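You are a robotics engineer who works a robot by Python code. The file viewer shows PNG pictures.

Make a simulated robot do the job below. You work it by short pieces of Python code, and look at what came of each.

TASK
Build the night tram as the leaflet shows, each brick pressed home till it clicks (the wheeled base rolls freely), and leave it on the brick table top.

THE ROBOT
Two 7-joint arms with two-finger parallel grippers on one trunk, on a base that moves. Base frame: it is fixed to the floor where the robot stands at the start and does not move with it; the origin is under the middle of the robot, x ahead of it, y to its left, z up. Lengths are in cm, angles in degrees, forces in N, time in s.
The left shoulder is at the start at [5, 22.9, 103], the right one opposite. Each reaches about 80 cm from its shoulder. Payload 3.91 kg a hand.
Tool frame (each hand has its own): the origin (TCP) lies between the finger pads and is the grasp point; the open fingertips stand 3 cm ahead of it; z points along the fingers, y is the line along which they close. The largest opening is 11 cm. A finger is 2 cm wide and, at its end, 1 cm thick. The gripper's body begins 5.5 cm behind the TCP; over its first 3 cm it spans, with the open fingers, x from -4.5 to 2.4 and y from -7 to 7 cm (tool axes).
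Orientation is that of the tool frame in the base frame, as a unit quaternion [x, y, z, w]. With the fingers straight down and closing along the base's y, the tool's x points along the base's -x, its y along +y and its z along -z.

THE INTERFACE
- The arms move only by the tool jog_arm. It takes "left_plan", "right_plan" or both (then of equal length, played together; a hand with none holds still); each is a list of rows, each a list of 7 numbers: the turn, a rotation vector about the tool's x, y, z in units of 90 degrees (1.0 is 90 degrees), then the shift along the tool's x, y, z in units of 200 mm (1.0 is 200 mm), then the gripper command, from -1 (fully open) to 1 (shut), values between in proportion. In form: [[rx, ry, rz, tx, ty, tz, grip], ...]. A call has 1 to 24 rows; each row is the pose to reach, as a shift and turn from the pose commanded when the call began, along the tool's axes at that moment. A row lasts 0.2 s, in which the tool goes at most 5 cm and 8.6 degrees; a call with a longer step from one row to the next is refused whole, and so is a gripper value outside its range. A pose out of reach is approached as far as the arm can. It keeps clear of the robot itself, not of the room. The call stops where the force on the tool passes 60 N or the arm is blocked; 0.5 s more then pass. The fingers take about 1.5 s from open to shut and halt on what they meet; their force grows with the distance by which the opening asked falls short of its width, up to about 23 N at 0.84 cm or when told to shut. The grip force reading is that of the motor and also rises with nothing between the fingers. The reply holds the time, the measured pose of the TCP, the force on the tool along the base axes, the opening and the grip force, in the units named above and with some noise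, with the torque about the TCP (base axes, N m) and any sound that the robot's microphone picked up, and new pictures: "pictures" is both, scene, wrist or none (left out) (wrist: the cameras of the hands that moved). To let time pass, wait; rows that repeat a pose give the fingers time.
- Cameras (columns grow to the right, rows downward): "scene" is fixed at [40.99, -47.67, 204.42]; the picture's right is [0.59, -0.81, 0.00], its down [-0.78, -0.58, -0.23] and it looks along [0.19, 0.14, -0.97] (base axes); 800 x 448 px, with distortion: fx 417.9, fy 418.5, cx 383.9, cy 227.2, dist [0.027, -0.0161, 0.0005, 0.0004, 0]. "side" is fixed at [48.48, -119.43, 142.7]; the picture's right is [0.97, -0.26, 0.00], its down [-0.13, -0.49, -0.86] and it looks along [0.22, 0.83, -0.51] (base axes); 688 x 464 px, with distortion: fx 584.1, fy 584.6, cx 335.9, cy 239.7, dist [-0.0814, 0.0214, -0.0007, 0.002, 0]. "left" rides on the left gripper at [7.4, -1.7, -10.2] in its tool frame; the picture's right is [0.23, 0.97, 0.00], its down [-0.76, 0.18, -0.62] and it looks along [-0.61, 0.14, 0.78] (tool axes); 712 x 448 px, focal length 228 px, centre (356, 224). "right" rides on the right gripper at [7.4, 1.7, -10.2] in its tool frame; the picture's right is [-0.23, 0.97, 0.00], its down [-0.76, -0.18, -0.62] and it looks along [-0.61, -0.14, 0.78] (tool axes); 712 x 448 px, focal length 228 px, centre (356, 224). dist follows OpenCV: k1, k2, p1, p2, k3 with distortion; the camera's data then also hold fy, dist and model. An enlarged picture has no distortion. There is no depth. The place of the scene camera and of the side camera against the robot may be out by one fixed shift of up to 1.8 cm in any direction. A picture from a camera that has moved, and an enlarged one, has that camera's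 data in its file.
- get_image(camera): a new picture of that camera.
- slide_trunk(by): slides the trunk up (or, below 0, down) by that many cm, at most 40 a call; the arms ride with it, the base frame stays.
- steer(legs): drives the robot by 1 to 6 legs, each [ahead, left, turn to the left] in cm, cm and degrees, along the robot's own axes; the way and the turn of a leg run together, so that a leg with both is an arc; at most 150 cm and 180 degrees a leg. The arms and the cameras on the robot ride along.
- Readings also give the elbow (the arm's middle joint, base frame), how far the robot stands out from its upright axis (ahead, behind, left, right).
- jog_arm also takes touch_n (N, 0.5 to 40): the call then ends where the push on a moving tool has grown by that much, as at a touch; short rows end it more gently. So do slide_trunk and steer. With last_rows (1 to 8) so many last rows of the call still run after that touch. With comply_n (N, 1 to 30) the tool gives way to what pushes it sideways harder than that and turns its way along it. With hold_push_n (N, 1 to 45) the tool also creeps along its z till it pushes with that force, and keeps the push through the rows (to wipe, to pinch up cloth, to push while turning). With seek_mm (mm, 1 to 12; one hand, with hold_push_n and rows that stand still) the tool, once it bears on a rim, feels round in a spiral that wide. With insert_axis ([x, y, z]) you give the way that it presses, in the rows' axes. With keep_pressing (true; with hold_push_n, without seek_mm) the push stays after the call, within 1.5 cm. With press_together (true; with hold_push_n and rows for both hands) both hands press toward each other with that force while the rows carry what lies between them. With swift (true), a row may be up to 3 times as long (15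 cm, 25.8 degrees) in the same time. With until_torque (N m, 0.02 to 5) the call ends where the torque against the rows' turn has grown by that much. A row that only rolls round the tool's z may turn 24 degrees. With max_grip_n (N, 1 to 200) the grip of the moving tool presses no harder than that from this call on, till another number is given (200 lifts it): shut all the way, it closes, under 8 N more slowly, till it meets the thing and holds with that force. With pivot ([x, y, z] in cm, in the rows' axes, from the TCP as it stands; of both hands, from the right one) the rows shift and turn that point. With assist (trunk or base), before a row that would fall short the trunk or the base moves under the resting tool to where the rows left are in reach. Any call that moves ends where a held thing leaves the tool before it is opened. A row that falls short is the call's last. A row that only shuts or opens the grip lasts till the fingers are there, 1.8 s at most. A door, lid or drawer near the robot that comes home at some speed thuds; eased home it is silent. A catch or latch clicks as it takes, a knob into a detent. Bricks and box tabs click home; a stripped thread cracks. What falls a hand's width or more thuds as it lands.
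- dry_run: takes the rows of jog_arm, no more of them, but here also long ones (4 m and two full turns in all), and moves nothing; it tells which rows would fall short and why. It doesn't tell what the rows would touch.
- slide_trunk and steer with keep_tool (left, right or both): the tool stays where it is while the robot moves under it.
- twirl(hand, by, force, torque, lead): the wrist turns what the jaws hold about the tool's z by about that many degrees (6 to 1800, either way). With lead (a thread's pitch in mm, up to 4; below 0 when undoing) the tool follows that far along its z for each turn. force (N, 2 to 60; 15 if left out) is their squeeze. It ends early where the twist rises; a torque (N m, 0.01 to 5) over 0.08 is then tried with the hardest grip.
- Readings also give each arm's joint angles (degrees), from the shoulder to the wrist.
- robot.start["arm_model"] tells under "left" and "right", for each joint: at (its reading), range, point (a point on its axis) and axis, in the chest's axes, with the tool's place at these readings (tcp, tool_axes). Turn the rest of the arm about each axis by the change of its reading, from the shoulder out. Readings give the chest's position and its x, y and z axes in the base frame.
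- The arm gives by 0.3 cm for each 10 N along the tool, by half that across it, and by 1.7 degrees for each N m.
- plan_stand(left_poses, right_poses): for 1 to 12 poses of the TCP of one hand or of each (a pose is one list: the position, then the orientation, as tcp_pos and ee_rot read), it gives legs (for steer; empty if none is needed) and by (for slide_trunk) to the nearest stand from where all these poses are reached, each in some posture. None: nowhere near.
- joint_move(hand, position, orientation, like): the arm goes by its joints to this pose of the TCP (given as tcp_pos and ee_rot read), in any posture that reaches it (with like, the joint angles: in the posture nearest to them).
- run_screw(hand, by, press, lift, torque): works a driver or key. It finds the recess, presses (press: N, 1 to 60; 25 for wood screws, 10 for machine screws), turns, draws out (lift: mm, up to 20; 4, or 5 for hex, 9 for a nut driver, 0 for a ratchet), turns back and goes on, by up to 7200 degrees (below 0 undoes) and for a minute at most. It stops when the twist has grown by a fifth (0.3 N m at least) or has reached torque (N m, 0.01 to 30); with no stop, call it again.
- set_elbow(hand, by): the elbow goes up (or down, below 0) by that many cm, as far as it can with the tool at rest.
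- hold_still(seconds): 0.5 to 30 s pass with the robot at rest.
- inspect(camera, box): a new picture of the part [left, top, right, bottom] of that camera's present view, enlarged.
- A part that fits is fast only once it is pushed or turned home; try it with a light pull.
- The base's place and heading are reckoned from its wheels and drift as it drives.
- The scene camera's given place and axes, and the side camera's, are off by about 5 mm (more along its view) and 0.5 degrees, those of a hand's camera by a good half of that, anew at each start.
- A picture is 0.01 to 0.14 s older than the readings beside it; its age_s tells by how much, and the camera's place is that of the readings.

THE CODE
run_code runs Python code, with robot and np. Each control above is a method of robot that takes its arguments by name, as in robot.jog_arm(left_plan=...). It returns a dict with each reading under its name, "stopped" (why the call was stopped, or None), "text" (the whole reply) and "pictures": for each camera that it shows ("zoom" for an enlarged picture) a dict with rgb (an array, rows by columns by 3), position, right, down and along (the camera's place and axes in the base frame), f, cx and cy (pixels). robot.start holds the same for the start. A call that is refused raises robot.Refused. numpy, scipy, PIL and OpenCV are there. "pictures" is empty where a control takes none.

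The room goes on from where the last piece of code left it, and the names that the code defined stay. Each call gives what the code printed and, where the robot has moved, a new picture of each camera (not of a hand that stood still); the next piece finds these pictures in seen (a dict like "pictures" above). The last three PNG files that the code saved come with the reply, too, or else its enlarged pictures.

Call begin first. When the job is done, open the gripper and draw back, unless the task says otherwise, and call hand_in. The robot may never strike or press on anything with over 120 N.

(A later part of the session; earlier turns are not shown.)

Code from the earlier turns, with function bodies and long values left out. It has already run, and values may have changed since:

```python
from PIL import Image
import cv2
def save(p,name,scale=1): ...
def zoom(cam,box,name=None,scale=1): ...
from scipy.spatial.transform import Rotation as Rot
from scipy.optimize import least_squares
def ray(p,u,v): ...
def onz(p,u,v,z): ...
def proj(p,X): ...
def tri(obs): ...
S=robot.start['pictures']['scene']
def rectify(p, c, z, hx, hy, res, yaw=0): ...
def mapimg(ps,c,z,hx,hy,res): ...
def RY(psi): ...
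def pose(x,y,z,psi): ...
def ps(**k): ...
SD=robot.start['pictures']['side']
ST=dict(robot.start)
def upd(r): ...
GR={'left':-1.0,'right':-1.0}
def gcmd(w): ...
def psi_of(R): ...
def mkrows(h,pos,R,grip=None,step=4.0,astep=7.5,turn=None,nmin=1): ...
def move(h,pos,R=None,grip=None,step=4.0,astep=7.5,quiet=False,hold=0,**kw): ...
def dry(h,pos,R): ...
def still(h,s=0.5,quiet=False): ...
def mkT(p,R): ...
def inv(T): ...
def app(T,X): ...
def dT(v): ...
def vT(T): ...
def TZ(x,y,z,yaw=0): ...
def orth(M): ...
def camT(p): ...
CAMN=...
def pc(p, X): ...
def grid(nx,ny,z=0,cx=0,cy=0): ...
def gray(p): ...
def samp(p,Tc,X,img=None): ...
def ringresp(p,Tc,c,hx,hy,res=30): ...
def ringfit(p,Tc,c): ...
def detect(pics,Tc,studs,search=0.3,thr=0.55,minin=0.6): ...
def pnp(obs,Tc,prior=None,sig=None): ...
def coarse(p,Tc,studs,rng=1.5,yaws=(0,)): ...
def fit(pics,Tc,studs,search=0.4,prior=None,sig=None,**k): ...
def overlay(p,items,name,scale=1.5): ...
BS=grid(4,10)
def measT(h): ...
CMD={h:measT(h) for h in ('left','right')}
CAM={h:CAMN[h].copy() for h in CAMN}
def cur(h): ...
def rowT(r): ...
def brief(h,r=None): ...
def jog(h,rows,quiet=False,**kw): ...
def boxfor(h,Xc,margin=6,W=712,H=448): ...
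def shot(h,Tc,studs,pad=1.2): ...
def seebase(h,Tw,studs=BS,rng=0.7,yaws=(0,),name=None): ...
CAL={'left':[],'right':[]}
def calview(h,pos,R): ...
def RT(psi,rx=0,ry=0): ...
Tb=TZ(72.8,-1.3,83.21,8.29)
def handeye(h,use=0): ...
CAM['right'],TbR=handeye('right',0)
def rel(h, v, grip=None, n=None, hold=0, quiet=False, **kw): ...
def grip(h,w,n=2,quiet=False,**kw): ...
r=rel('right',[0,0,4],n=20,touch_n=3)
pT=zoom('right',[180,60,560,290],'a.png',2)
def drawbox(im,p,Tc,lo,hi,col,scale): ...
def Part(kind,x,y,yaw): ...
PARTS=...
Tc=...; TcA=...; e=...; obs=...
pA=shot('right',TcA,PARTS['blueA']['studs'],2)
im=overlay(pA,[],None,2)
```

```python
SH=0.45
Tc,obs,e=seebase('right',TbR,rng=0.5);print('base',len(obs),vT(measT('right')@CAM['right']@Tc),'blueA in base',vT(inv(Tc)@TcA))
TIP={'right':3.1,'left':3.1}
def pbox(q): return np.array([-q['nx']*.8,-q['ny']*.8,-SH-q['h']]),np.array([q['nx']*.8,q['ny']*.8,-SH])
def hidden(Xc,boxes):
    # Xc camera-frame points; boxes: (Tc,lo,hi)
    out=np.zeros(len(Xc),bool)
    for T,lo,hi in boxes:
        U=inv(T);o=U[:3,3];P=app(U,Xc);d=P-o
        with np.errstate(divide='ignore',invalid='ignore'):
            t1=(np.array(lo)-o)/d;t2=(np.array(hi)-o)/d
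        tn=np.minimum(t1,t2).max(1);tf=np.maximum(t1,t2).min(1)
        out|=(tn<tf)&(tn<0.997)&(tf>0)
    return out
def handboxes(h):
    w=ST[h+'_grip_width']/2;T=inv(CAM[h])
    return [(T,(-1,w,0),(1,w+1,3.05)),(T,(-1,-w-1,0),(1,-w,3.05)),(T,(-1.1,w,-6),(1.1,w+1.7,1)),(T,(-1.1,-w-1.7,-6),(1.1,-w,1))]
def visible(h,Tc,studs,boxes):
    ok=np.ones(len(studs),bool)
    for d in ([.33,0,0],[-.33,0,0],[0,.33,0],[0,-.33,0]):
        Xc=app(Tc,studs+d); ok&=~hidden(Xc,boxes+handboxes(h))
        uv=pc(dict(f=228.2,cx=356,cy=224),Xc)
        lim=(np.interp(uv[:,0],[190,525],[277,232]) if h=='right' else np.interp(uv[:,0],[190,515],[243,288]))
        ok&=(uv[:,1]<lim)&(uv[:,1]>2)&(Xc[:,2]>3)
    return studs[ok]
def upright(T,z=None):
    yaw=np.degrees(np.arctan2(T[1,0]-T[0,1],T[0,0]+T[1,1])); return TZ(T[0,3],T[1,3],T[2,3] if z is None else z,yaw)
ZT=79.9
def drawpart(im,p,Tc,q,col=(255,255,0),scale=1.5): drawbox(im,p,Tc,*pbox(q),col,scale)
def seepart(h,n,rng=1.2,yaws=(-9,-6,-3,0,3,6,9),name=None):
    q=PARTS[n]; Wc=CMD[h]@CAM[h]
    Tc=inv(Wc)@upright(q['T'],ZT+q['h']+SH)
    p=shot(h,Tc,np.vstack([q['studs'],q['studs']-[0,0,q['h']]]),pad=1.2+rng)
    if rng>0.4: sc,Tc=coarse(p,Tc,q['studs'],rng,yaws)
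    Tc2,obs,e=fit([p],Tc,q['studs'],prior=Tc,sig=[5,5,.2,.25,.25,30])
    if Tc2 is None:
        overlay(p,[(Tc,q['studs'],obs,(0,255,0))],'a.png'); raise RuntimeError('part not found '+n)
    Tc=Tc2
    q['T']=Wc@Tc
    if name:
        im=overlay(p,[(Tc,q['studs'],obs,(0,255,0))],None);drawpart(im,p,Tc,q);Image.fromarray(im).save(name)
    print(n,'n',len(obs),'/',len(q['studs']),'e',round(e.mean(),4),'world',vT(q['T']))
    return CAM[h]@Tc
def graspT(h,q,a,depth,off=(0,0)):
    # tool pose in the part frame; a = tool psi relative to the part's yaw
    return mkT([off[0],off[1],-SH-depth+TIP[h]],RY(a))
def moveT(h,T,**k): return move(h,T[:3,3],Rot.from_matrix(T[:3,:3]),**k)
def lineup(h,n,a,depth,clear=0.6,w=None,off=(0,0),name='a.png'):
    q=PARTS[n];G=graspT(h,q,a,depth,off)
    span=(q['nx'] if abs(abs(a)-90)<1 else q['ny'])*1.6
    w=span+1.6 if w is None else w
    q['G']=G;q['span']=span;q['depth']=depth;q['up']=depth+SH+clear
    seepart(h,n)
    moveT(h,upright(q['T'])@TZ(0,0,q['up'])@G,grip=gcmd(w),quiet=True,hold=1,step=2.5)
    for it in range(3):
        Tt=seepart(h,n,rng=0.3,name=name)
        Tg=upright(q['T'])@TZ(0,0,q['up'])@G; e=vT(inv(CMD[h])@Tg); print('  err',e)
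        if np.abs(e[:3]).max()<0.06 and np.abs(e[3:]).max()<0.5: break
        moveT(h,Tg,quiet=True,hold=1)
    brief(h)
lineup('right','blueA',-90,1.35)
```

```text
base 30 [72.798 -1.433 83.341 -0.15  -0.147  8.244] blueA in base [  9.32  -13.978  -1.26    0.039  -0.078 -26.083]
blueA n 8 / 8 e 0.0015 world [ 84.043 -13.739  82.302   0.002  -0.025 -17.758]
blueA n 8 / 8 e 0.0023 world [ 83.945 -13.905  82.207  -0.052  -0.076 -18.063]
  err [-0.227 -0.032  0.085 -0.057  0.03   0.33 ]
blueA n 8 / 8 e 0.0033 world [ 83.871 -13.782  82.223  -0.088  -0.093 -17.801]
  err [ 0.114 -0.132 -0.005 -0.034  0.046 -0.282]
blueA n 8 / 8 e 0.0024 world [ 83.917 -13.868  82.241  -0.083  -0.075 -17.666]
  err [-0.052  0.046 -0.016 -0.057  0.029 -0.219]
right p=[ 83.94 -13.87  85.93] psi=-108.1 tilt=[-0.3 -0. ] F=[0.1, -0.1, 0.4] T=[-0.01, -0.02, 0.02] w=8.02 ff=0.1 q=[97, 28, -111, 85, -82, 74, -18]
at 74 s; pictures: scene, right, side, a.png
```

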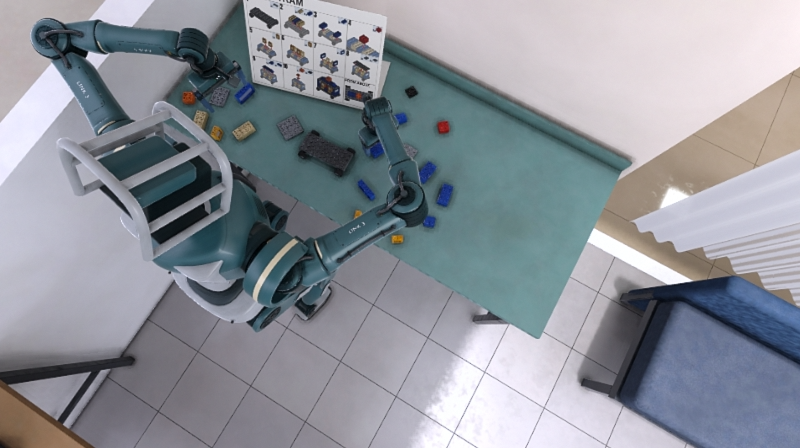

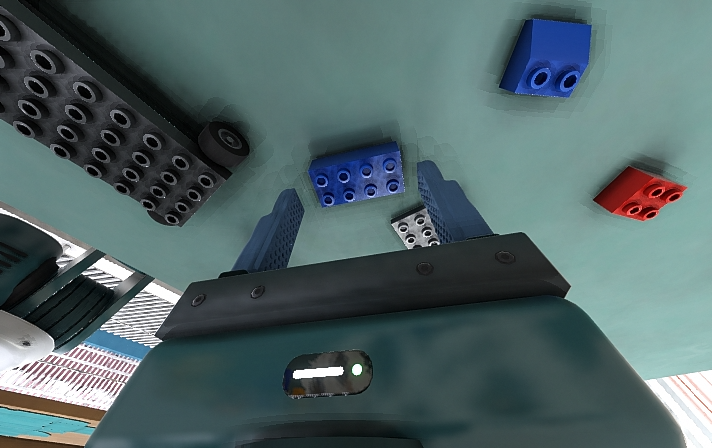

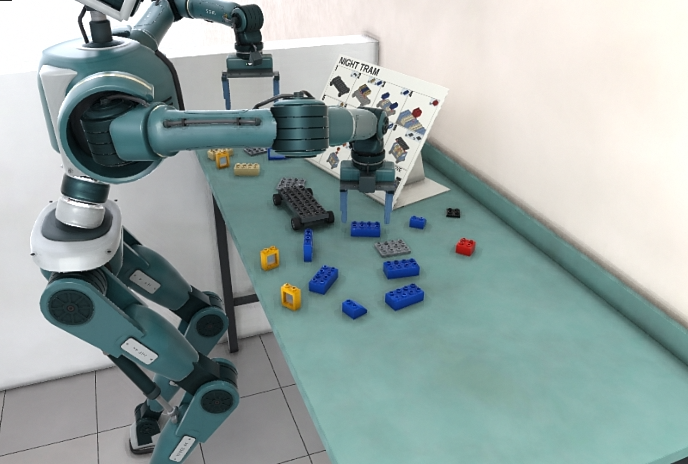

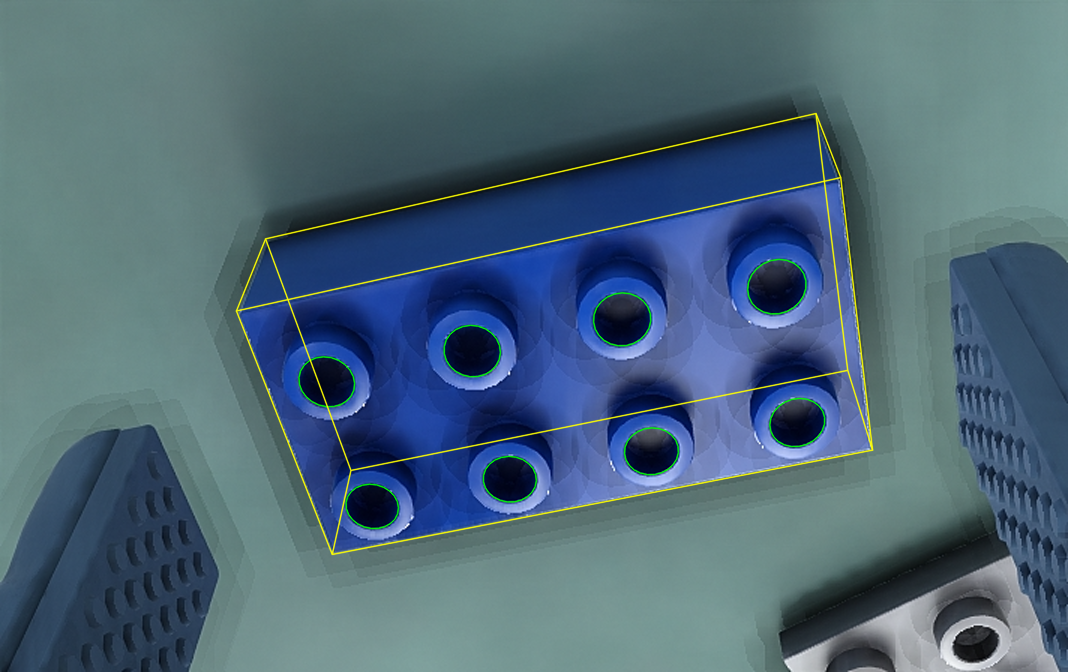

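```python
def toolin(h,n):
    q=PARTS[n];Tc=inv(CMD[h]@CAM[h])@q['T'];p=shot(h,Tc,q['studs'],pad=1.4)
    Tc,obs,e=fit([p],Tc,q['studs']); return inv(CAM[h]@Tc)
T0=toolin('right','blueA');M0=measT('right');acc=np.eye(4)
def rep(tag):
    T=toolin('right','blueA');print(tag.ljust(12),'true-cmd',vT(inv(T0@acc)@T),'meas-cmd',vT(inv(M0@acc)@measT('right')),ST['time'])
rep('same')
still('right',0.5,True);rep('still')
still('right',1,True);rep('still')
for v in ([0,0,0],[0,0,0],[.1,0,0],[.1,0,0],[-.1,0,0],[0,.1,0],[0,-.1,0],[0,0,-1],[0,0,1],[0,0,-.3],[0,0,.3]):
    rel('right',v,quiet=True,hold=1);acc=acc@dT(np.r_[v,0,0,0]);rep(str(v))
still('right',1,True);rep('still')
Image.new('RGB',(8,8)).save('a.png')
```

```text
same         true-cmd [ 0.    -0.    -0.    -0.007 -0.005 -0.001] meas-cmd [0. 0. 0. 0. 0. 0.] 74.0
still        true-cmd [-0.007 -0.006 -0.006 -0.066 -0.232 -0.085] meas-cmd [-0.019  0.006 -0.01  -0.093 -0.067  0.   ] 74.5
still        true-cmd [-0.021  0.009 -0.     0.015 -0.301 -0.034] meas-cmd [-0.038  0.012  0.    -0.093 -0.067  0.   ] 75.5
[0, 0, 0]    true-cmd [-0.03   0.006 -0.002 -0.021 -0.175 -0.024] meas-cmd [-0.038  0.012  0.    -0.093 -0.067  0.   ] 76.0
[0, 0, 0]    true-cmd [-0.027  0.007  0.005  0.039 -0.222 -0.033] meas-cmd [-0.038  0.012  0.    -0.093 -0.067  0.   ] 76.5
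[0.1, 0, 0]  true-cmd [ 0.019 -0.015  0.001 -0.028 -0.146 -0.073] meas-cmd [ 0.1   -0.033  0.09  -0.093 -0.067  0.   ] 77.0
[0.1, 0, 0]  true-cmd [-0.066 -0.039 -0.101 -0.057 -0.19  -0.094] meas-cmd [-0.089 -0.142 -0.14  -0.093 -0.067  0.   ] 77.6
[-0.1, 0, 0] true-cmd [ 0.022 -0.028 -0.009 -0.033 -0.168 -0.017] meas-cmd [-0.015  0.004 -0.    -0.093 -0.067  0.   ] 78.1
[0, 0.1, 0]  true-cmd [-0.021 -0.046 -0.007  0.01  -0.212 -0.067] meas-cmd [-0.065 -0.027  0.1   -0.093 -0.068 -0.16 ] 78.5
[0, -0.1, 0] true-cmd [-0.004  0.016  0.008  0.094 -0.223  0.058] meas-cmd [-0.033  0.01   0.12  -0.093 -0.067  0.   ] 79.0
[0, 0, -1]   true-cmd [ 0.016 -0.014 -0.046 -0.099 -0.278 -0.054] meas-cmd [-0.007 -0.099 -0.11  -0.093 -0.067  0.   ] 79.6
[0, 0, 1]    true-cmd [ 0.048 -0.007  0.002  0.009 -0.19  -0.055] meas-cmd [ 0.134  0.007 -0.021 -0.093 -0.067  0.   ] 80.2
[0, 0, -0.3] true-cmd [ 0.02  -0.016 -0.017 -0.013 -0.274 -0.025] meas-cmd [-0.005 -0.063  0.13  -0.093 -0.067  0.   ] 80.7
[0, 0, 0.3]  true-cmd [ 0.094  0.013 -0.066 -0.062 -0.196 -0.12 ] meas-cmd [ 0.109 -0.1   -0.08  -0.093 -0.067  0.   ] 81.6
still        true-cmd [ 0.047  0.024 -0.097 -0.07  -0.175 -0.054] meas-cmd [ 0.084 -0.082 -0.11  -0.093 -0.067  0.   ] 82.6
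at 83 s; pictures: scene, side, a.png
```

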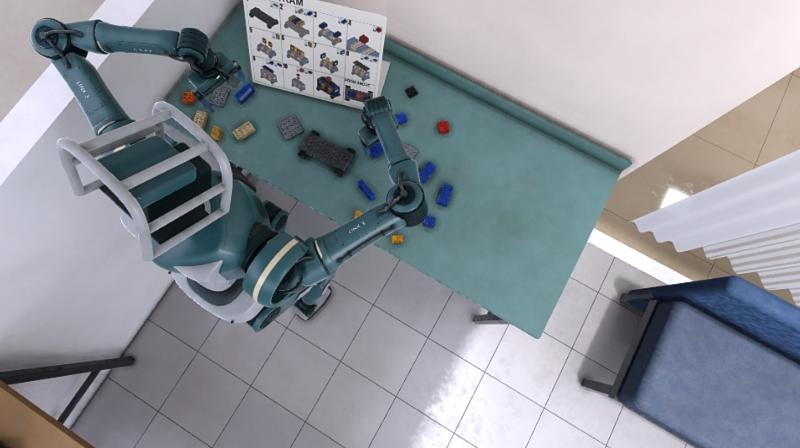

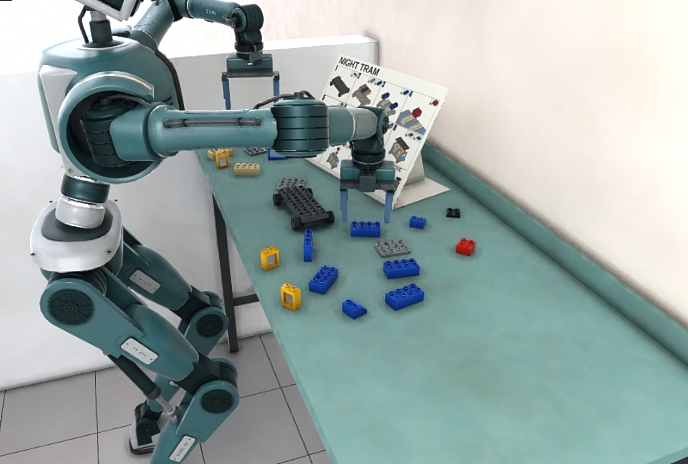

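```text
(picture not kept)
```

```python
HELD={}
def seeheld(h,name=None,first=False,quiet=False):
    n,Tt=HELD[h];q=PARTS[n];Tc=inv(CAM[h])@Tt
    p=shot(h,Tc,np.vstack([q['studs'],q['studs']-[0,0,q['h']]]),pad=1.4)
    pr=inv(CAM[h])@q['Tt0']
    Tc2,obs,e=fit([p],Tc,q['studs'],search=0.35,prior=pr,sig=[3,3,.3,1.5,1.5,3] if len(q['studs'])>=4 and q['ny']>1 else [3,3,.1,.3,.5,1.0])
    if Tc2 is None:
        overlay(p,[(Tc,q['studs'],obs,(0,255,0))],'a.png'); raise RuntimeError('held part not found')
    Tt=CAM[h]@Tc2;HELD[h]=(n,Tt)
    if not quiet: print('held',n,len(obs),'e',round(e.mean(),4),'dev from plan (part frame)',vT(q['G']@Tt))
    if name:
        im=overlay(p,[(Tc2,q['studs'],obs,(0,255,0))],None);drawpart(im,p,Tc2,q);Image.fromarray(im).save(name)
    return Tt
def grasp(h,n,lift=6,name='a.png',mg=None):
    q=PARTS[n]
    seepart(h,n,rng=0.3)
    r=moveT(h,upright(q['T'])@q['G'],step=0.6,touch_n=5,hold=1)
    if r['stopped']: raise RuntimeError('touched on the way down')
    Tt=seepart(h,n,rng=0.3);q['Tt0']=Tt
    print('  before closing',vT(q['G']@Tt))
    grip(h,None,n=2,**({} if mg is None else dict(max_grip_n=mg)))
    still(h,0.5)
    rel(h,[0,0,-lift],n=6,hold=1)
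    HELD[h]=(n,inv(q['G']))
    seeheld(h,name)
grasp('right','blueA')
```

```text
blueA n 8 / 8 e 0.0028 world [ 83.882 -13.91   82.153  -0.109  -0.081 -17.897]
right p=[ 83.83 -13.88  83.48] psi=-107.5 tilt=[0.2 0.1] F=[0.4, -0.8, -0.3] T=[0.02, 0.01, -0.04] w=8.02 ff=0.0 q=[94, 28, -111, 84, -84, 71, -18]
blueA n 8 / 8 e 0.0031 world [ 83.958 -13.813  82.121  -0.152   0.015 -18.13 ]
  before closing [ 0.056  0.111 -0.039 -0.198  0.025 -0.333]
right p=[ 83.83 -13.88  83.48] psi=-107.5 tilt=[0.2 0.1] F=[-0.2, -0.1, -0.6] T=[-0.02, 0.02, -0.01] w=6.26 ff=23.2 q=[94, 28, -111, 84, -84, 71, -18]
right p=[ 83.83 -13.87  83.48] psi=-107.5 tilt=[0.2 0.1] F=[1.0, 0.1, -0.5] T=[0.0, -0.03, 0.01] w=6.26 ff=22.9 q=[94, 28, -111, 84, -84, 71, -18]
right p=[ 83.94 -13.93  89.58] psi=-107.5 tilt=[0.2 0.1] F=[0.5, -0.6, 0.2] T=[0.01, 0.03, -0.01] w=6.26 ff=22.7 q=[100, 30, -108, 86, -80, 77, -19]
held blueA 8 e 0.0029 dev from plan (part frame) [-0.013  0.075 -0.051 -0.586 -0.071 -0.045]
at 87 s; pictures: scene, right, side, a.png
```

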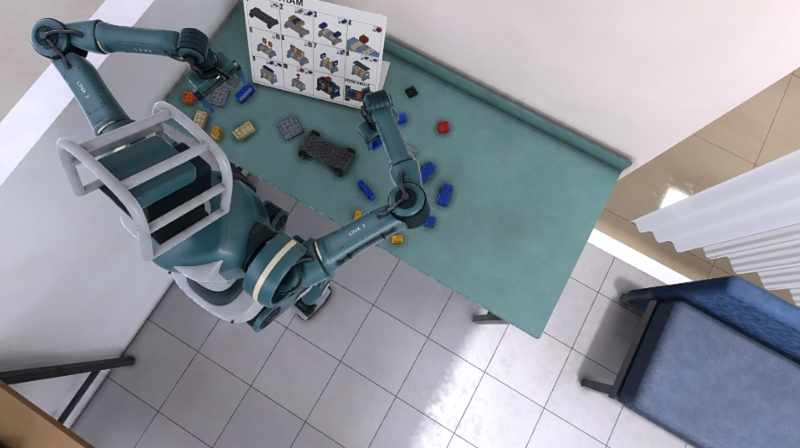

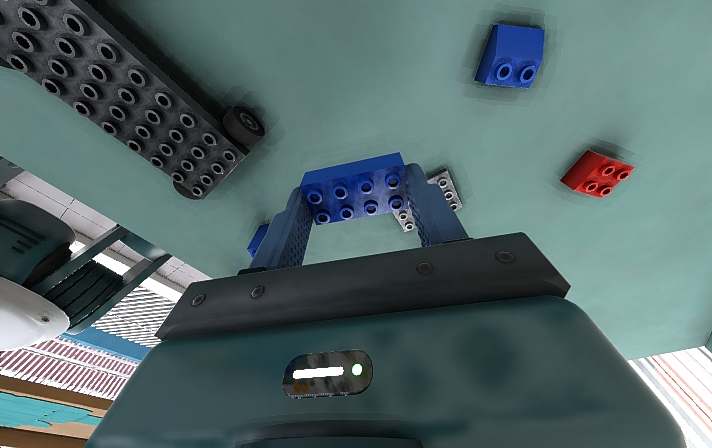

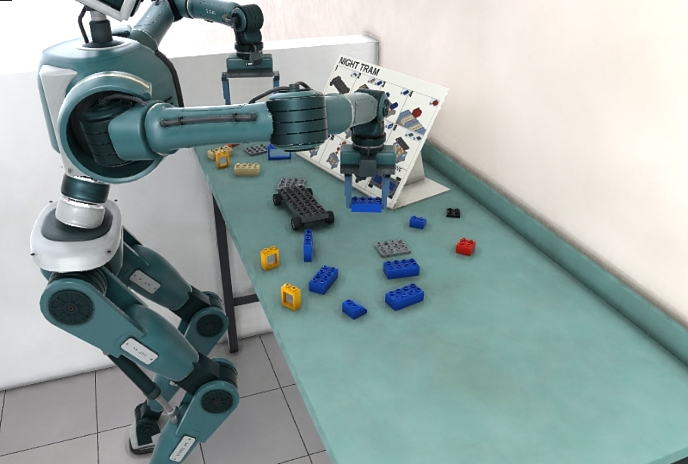

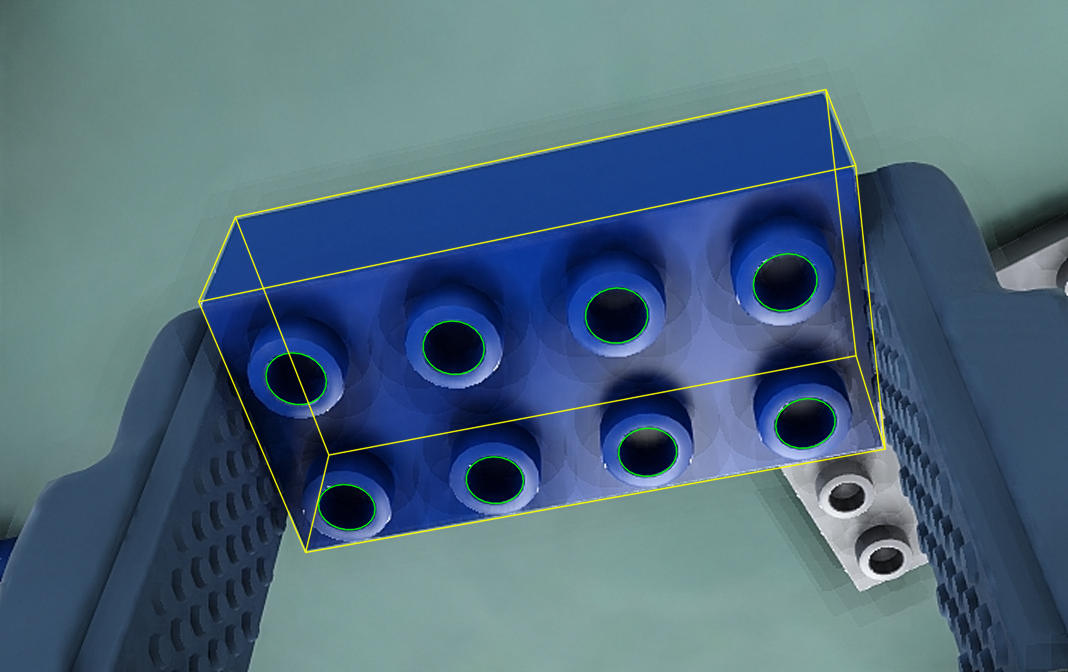

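```python
ASM=[]   # (name, pose in the base's frame)
TB=TZ(72.75,-1.42,83.45,8.27)
def asmstuds():
    st=[BS]+[app(T,PARTS[n]['studs']) for n,T in ASM]; st=np.vstack(st); keep=np.ones(len(st),bool)
    for n,T in ASM:
        lo,hi=pbox(PARTS[n]);L=app(inv(T),st-[0,0,0.1]);keep&=~((L>lo)&(L<hi)).all(1)
    return st[keep]
def asmboxes(Tc):
    out=[]
    for n,T in ASM:
        lo,hi=pbox(PARTS[n]);out.append((Tc@T,lo,hi))
    return out
def seeasm(h,search=0.35,name=None,quiet=False,zmin=-1,near=None,rng=0):
    global TB
    Wc=CMD[h]@CAM[h];Tc=inv(Wc)@upright(TB)
    st=asmstuds();st=st[st[:,2]>=zmin]
    if near is not None: st=st[abs(st[:,1]-near)<9]
    hb=[]
    if h in HELD:
        n,Tt=HELD[h];lo,hi=pbox(PARTS[n]);hb=[(inv(CAM[h])@Tt,lo-0.1,hi+[.1,.1,SH])]
    vs=visible(h,Tc,st,asmboxes(Tc)+hb)
    p=shot(h,Tc,vs,pad=1.3+rng)
    if rng:
        zs_,c=np.unique(vs[:,2].round(2),return_counts=True);sc,Tc=coarse(p,Tc,vs[abs(vs[:,2]-zs_[c.argmax()])<.01],rng,(-3,-1.5,0,1.5,3))
        vs=visible(h,Tc,st,asmboxes(Tc)+hb)
    Tc2,obs,e=fit([p],Tc,vs,search=search,prior=Tc,sig=[5,5,.5,.5,.5,10])
    if Tc2 is None:
        overlay(p,[(Tc,vs,obs,(0,255,0))],'a.png'); raise RuntimeError('assembly not found')
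    old=TB;TB=Wc@Tc2
    if not quiet: print('asm',len(obs),'/',len(vs),'e',round(e.mean(),4),round(e.max(),4),'world',vT(TB),'moved',vT(inv(upright(old))@TB)[[0,1,2,5]])
    if name:
        im=overlay(p,[(Tc2,vs,obs,(0,255,0))],None);drawbox(im,p,Tc2,(-3.2,-8,-SH-.01),(3.2,8,-SH),(255,0,0),1.5)
        Image.fromarray(im).save(name)
    return CAM[h]@Tc2
GOAL={}
def align(h,gap,tol=0.035,name=None,maxit=5,**k):
    n,Tt=HELD[h];L=GOAL[n]
    for it in range(maxit):
        Bt=seeasm(h,name=name,quiet=it>0,**k)
        e=vT(inv(Bt@L)@Tt)      # held part in goal frame
        print('  part rel goal',e-[0,0,SH,0,0,0])
        D=Bt@L@TZ(0,0,SH+gap)@inv(Tt)
        bot=app(inv(Bt@L)@Tt,[0,0,-SH-PARTS[n]['h']])
        if np.abs(bot[:2]).max()<tol and abs(e[2]-SH-gap)<0.12 and abs(e[5])<0.3 and np.abs(e[3:5]).max()<0.6: return True
        if it==maxit-1: return False
        v=vT(D); big=np.linalg.norm(v[:3])>0.5
        rel(h,v if big else v*0.8,n=max(2,int(np.linalg.norm(v[:3])/0.7)+1),hold=3,quiet=True)
def over(h,gap=3.0,ztravel=None):
    n,Tt=HELD[h]
    T=upright(TB)@GOAL[n]@TZ(0,0,SH+gap)@inv(Tt)
    p,R=cur(h); zt=max(p[2],T[2,3]) if ztravel is None else ztravel
    if zt>p[2]+0.3: move(h,[p[0],p[1],zt],quiet=True)
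    r=move(h,[T[0,3],T[1,3],zt],Rot.from_matrix(T[:3,:3]),quiet=True,step=3,astep=6); assert not r['stopped']
    r=moveT(h,T,step=2,hold=2); assert not r['stopped']
GOAL['blueA']=TZ(0,0,1.92)
over('right',2.5)
seeheld('right')
align('right',1.0)
seeheld('right')
align('right',0.2,name='a.png')
zoom('side',[260,160,350,235],'b.png',1.5);
```

```text
right p=[72.76 -1.51 89.68] psi=-81.8 tilt=[-0.   0.6] F=[-0.5, -0.2, 0.0] T=[0.01, 0.0, -0.02] w=6.26 ff=22.7 q=[100, 18, -105, 103, -83, 76, -15]
held blueA 8 e 0.0021 dev from plan (part frame) [-0.017  0.075 -0.055 -0.684  0.063 -0.081]
asm 20 / 20 e 0.0049 0.0133 world [72.763 -1.413 83.482 -0.052  0.047  8.367] moved [0.013 0.005 0.032 0.097]
  part rel goal [-0.025 -0.009  2.465 -0.035  0.055 -0.164]
  part rel goal [ 0.061 -0.015  0.927  0.021  0.024  0.378]
  part rel goal [ 0.065 -0.013  1.042  0.042  0.039 -0.132]
  part rel goal [ 0.067 -0.01   1.032  0.043  0.111 -0.137]
  part rel goal [-0.019 -0.065  1.032  0.03   0.087 -0.126]
held blueA 8 e 0.0021 dev from plan (part frame) [-0.017  0.075 -0.057 -0.68   0.083 -0.088]
asm 24 / 24 e 0.005 0.0103 world [72.683 -1.383 83.479 -0.15  -0.087  8.345] moved [-0.002 -0.005  0.     0.007]
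  part rel goal [-0.019 -0.061  1.03   0.032  0.09  -0.141]
  part rel goal [0.047 0.    0.189 0.063 0.111 0.373]
  part rel goal [-0.055 -0.072  0.106 -0.385 -0.188 -0.122]
  part rel goal [ 0.045 -0.045  0.209  0.092 -0.008 -0.137]
  part rel goal [-0.091 -0.003  0.2    0.02   0.086  0.356]
at 99 s; pictures: scene, right, side, a.png, b.png
```

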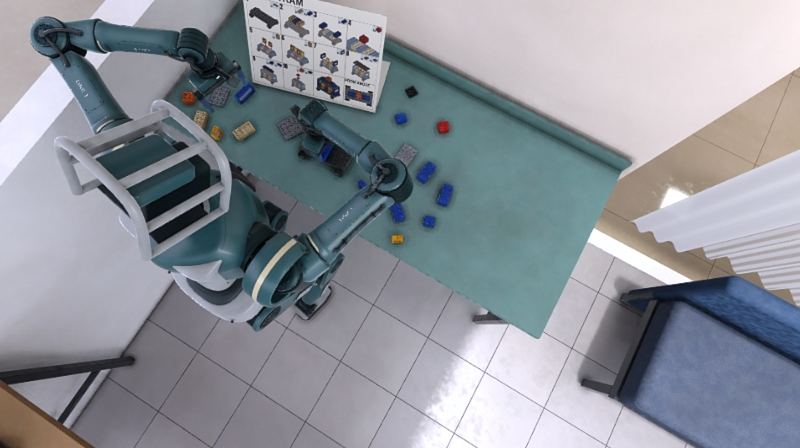

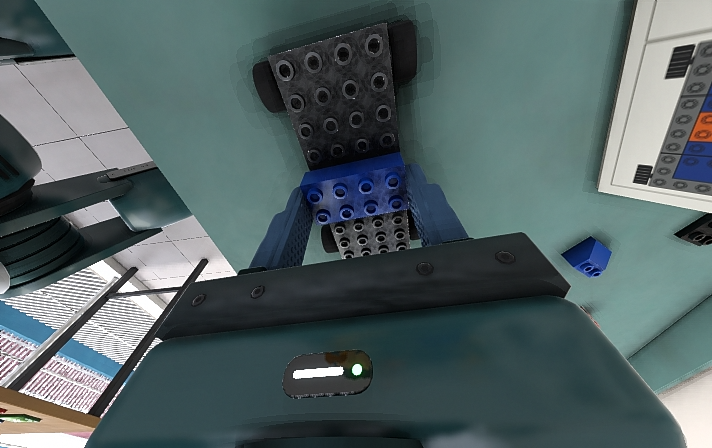

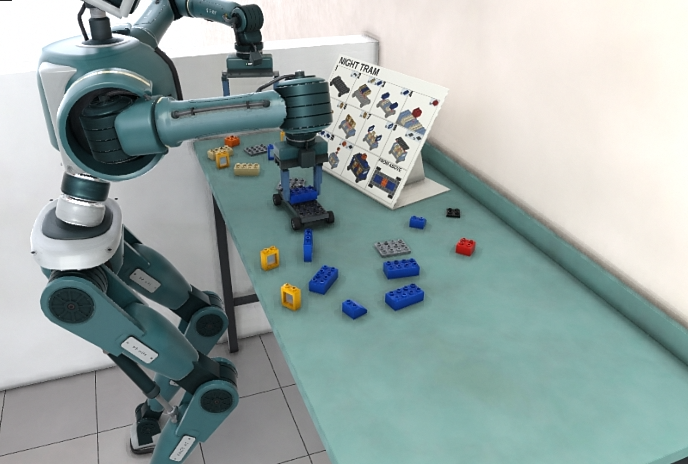

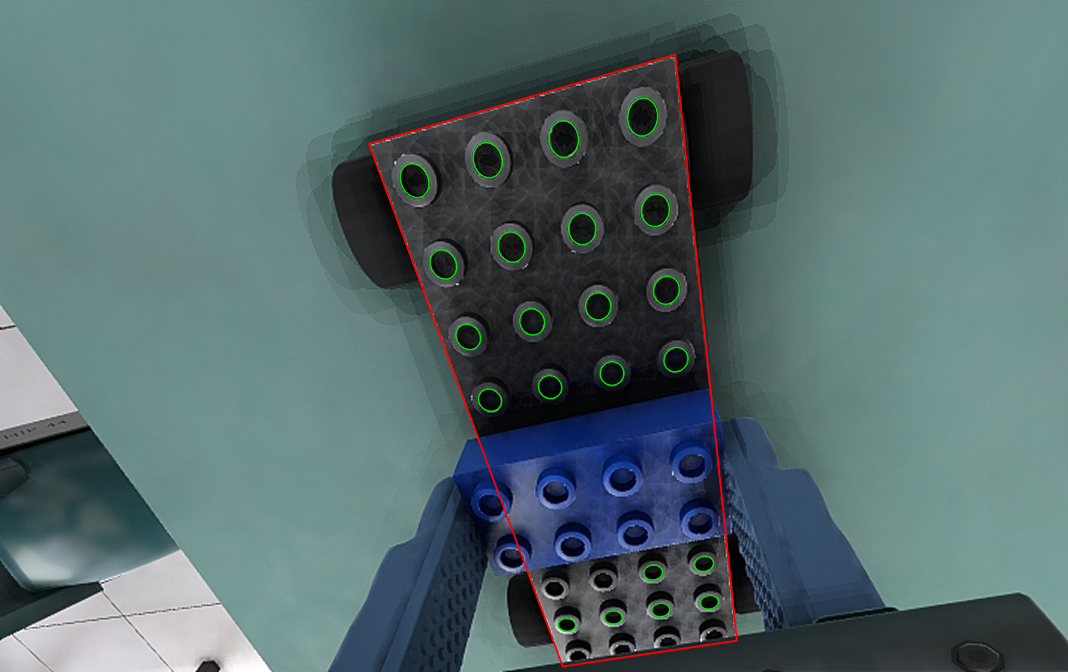

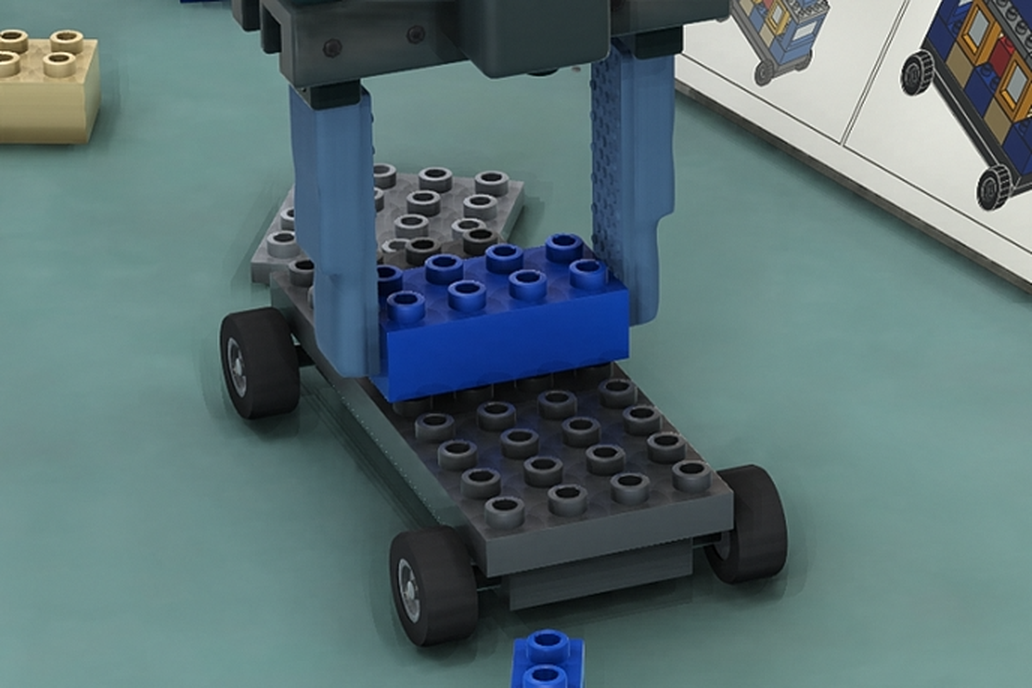

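```python
def relgoal(h,name=None,**k):
    Tt=seeheld(h,quiet=True);n=HELD[h][0];Bt=seeasm(h,name=name,quiet=True,**k)
    e=vT(inv(Bt@GOAL[n])@Tt);print('  above seat',e,'slip',vT(PARTS[n]['G']@Tt),'base',vT(TB));return e
rel('right',[0,0.03,0],hold=2,quiet=True); relgoal('right')
r=rel('right',[0,0,1.0],n=16,touch_n=4,hold=2)
relgoal('right',name='a.png')
zoom('side',[275,175,335,220],'b.png',1.5);
```

```text
above seat [0.004 0.036 0.653 0.091 0.027 0.343] slip [-0.017  0.074 -0.057 -0.659  0.091 -0.1  ] base [72.672 -1.41  83.498 -0.153  0.051  8.07 ]
right p=[72.67 -1.38 87.1 ] psi=-81.3 tilt=[-0.1  0.6] F=[-0.4, 0.3, 0.1] T=[0.0, -0.02, -0.05] w=6.26 ff=22.7 q=[98, 17, -108, 102, -85, 73, -15] STOP:stopped in row 7 (right hand): the force on the tool changed by as much as was asked; the commanded pose now lies on the row's line, as far along as the tool got | stopped in row 7 (right hand): the force on the tool changed by as much as was asked; the commanded pose now lies on the row's line, as far along as the tool got
  above seat [-0.01   0.034  0.435  0.075  0.08   0.367] slip [-0.017  0.075 -0.056 -0.687  0.077 -0.102] base [72.653 -1.336 83.39  -0.194  0.02   8.205]
at 101 s; pictures: scene, side, a.png, b.png
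```

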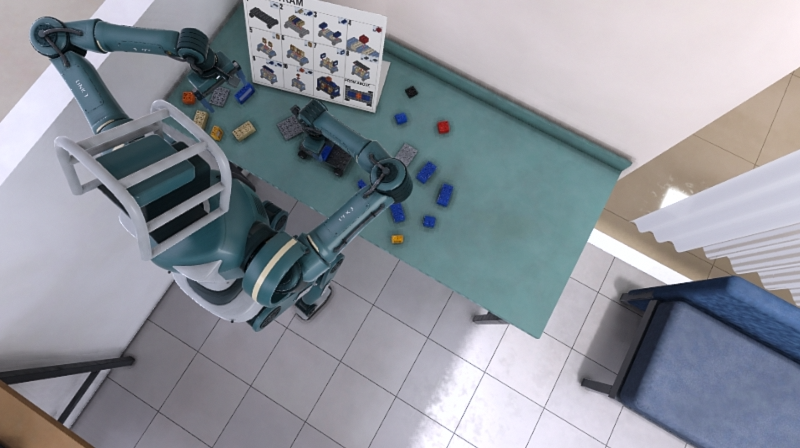

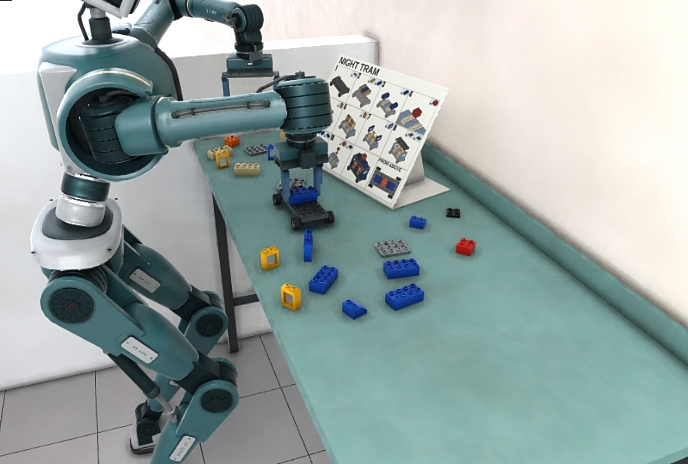

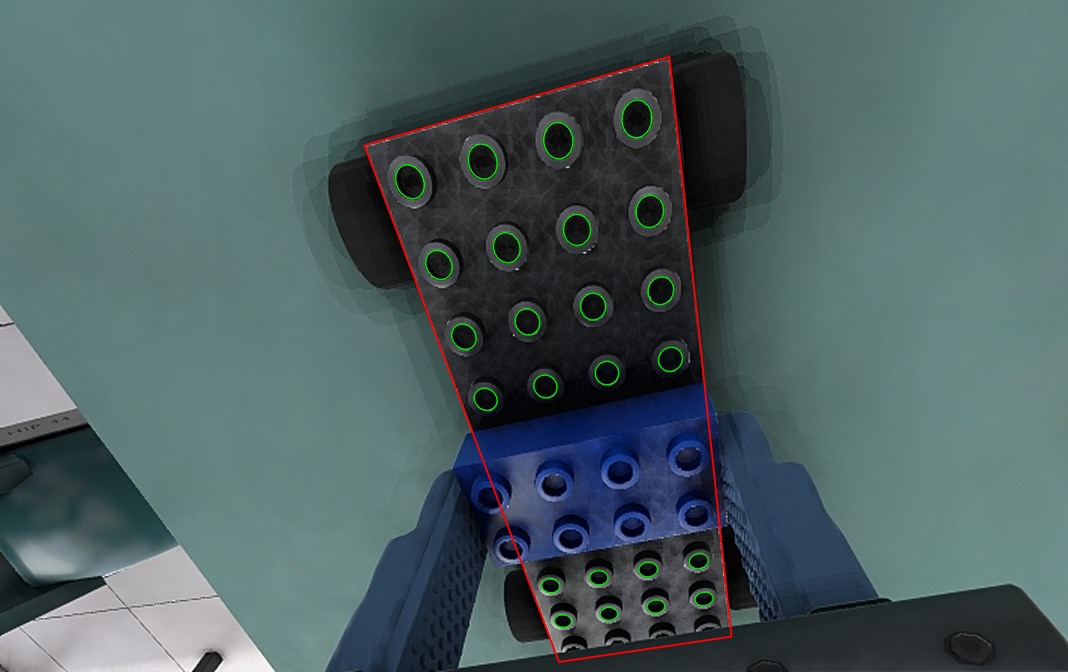

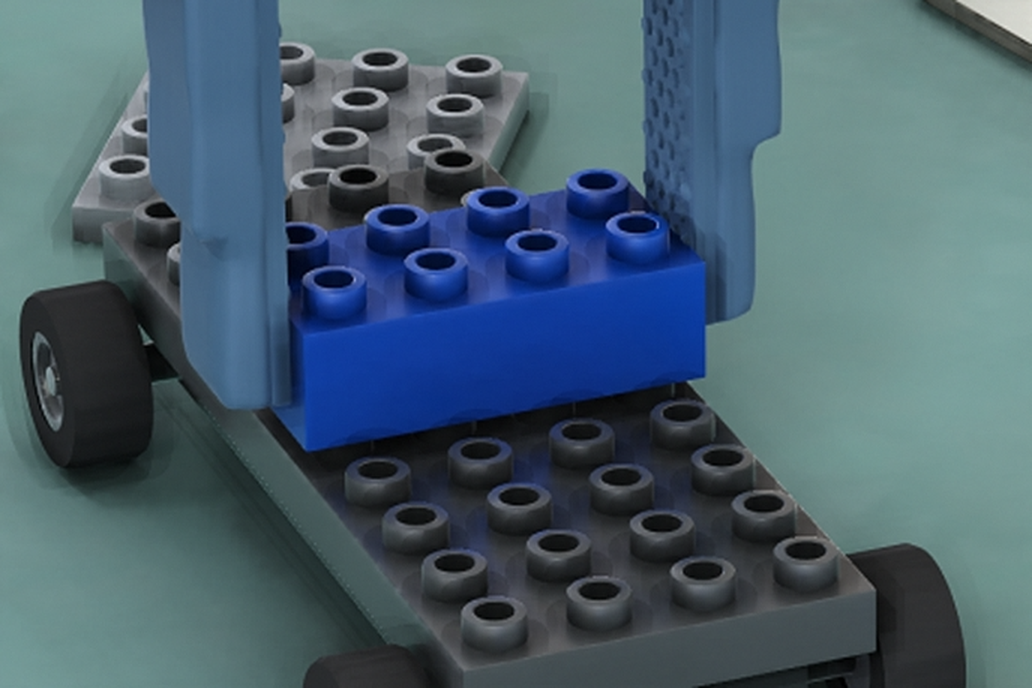

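```python
def push(h,F,n=10,**k):
    return jog(h,[[0,0,0,0,0,0,GR[h]]]*n,hold_push_n=F,**k)
r=push('right',12,8); e=relgoal('right')
if e[2]>0.06: r=push('right',20,8); e=relgoal('right')
print(r['text'])
zoom('side',[275,175,335,220],'b.png',1.5);
```

```text
right p=[72.61 -1.38 87.17] psi=-81.3 tilt=[-0.   0.5] F=[1.1, 0.2, 12.4] T=[-0.18, 0.08, 0.0] w=6.26 ff=23.2 q=[98, 16, -108, 102, -86, 73, -15]
  above seat [-0.016  0.047  0.421 -0.107 -0.092  0.389] slip [-0.017  0.076 -0.054 -0.697  0.038 -0.086] base [72.6   -1.345 83.476 -0.112  0.085  8.198]
right p=[72.6  -1.34 87.13] psi=-81.4 tilt=[0.2 0.6] F=[-0.1, -1.0, 21.6] T=[-0.16, 0.09, 0.03] w=6.26 ff=23.2 q=[98, 16, -108, 102, -86, 73, -15]
  above seat [-0.016  0.081  0.407 -0.827 -0.216  0.378] slip [-0.015  0.097 -0.032 -1.466  0.068 -0.071] base [72.604 -1.315 83.472 -0.09  -0.011  8.146]
time: 105.0
left_tcp_pos: [65.86, 25.88, 100.24]
left_ee_rot: [-0.644, 0.765, 0.001, 0.0]
left_contact_force: [-0.1, 0.3, 0.4]
left_mean force: [-0.01, 0.03, 0.31]
left_wrist_torque: [0.0, -0.01, 0.0]
left_grip_width: 11.0
left_finger_force: 0.1
left_joint angles: [135.3, 65.0, -123.2, 129.1, -70.6, 86.2, -41.7]
left_elbow: [48.6, 50.48, 120.36]
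right_tcp_pos: [72.6, -1.34, 87.13]
right_ee_rot: [0.652, 0.758, 0.005, -0.002]
right_contact_force: [-0.1, -1.0, 21.6]
right_mean force: [-0.75, -0.06, 18.66]
right_wrist_torque: [-0.16, 0.09, 0.03]
right_grip_width: 6.26
right_finger_force: 23.2
right_joint angles: [97.7, 16.4, -107.6, 101.7, -85.6, 72.9, -15.3]
right_elbow: [67.19, -29.89, 114.91]
right joints allow a turn about the tool's z of: [190.0, -150.0]
trunk travel left (down, up): [-33.0, 17.3]
robot x, y, heading: [32.72, -0.2, -0.4]
stands out: [46.1, 29.5, 57.1, 35.7]
chest position: [32.32, -0.02, 111.05]
chest axes: [[1.0, -0.0029, 0.0014], [0.0029, 1.0, -0.0001], [-0.0014, 0.0001, 1.0]]
at 105 s; pictures: scene, side, b.png
```

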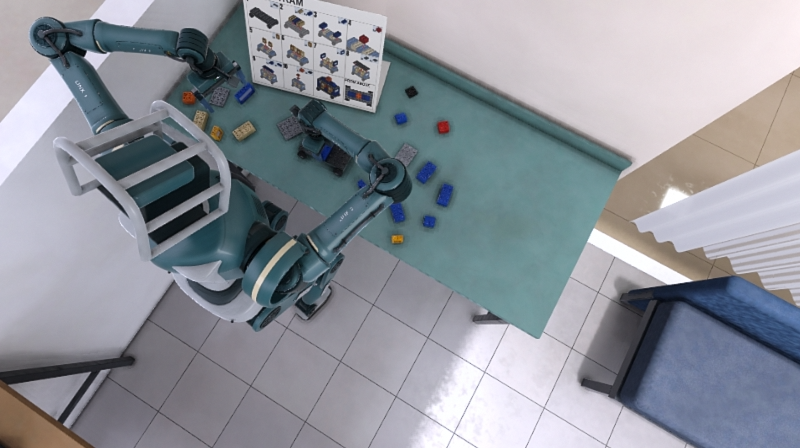

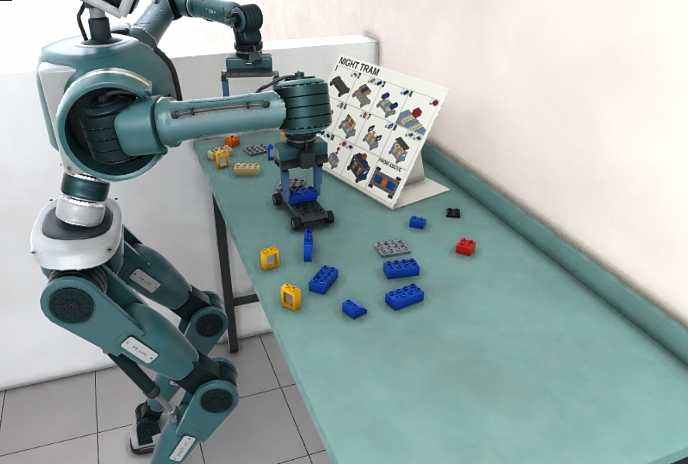

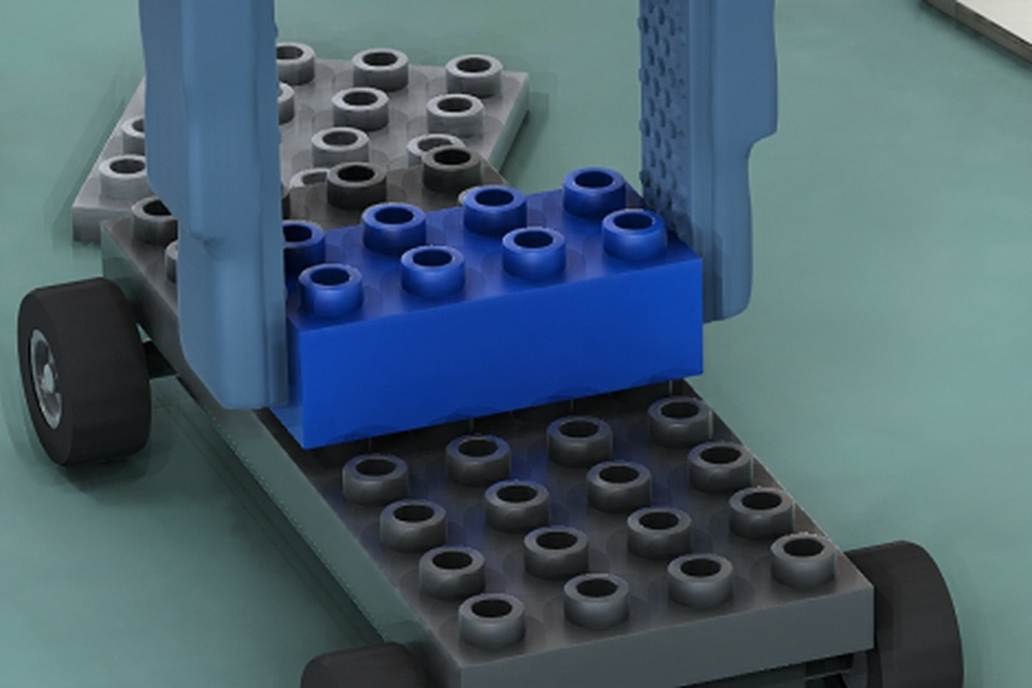

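```python
rel('right',[0,0,-0.85],n=4,hold=2); CMD['right']=measT('right')
e=relgoal('right')
seeheld('right')
align('right',0.15,tol=0.02,maxit=8)
brief('right')
```

```text
right p=[72.61 -1.39 87.13] psi=-81.4 tilt=[0.2 0.6] F=[-1.2, -0.2, 4.1] T=[-0.05, -0.03, 0.03] w=6.26 ff=22.4 q=[98, 17, -108, 102, -86, 73, -15]
  above seat [-0.016  0.083  0.411 -0.79  -0.222  0.328] slip [-0.015  0.098 -0.031 -1.485  0.07  -0.104] base [72.614 -1.367 83.469 -0.146 -0.007  8.162]
held blueA 8 e 0.0027 dev from plan (part frame) [-0.015  0.098 -0.031 -1.48   0.066 -0.105]
asm 24 / 24 e 0.0055 0.0112 world [72.614 -1.367 83.469 -0.144 -0.006  8.164] moved [ 0.    -0.     0.     0.001]
  part rel goal [-0.016  0.083 -0.039 -0.787 -0.227  0.326]
  part rel goal [-0.017 -0.003  0.004 -0.126  0.325 -0.168]
  part rel goal [-0.029 -0.017  0.106  0.094 -0.169 -0.166]
  part rel goal [-0.032 -0.015  0.104  0.082 -0.181  0.325]
  part rel goal [-0.025  0.002  0.202 -0.184  0.212 -0.154]
  part rel goal [-0.036 -0.019  0.2    0.106 -0.187 -0.175]
  part rel goal [ 0.052  0.039  0.098  0.044 -0.133  0.338]
  part rel goal [ 0.066  0.021  0.099 -0.157  0.294 -0.148]
right p=[72.81 -1.38 87.29] psi=-81.8 tilt=[-0.4  1.1] F=[0.4, 0.6, 0.9] T=[-0.02, -0.02, 0.01] w=6.26 ff=23.4 q=[98, 17, -107, 102, -85, 73, -16]
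at 114 s; pictures: scene, side, 235_zoom.png, 237_zoom.png, 239_zoom.png
```

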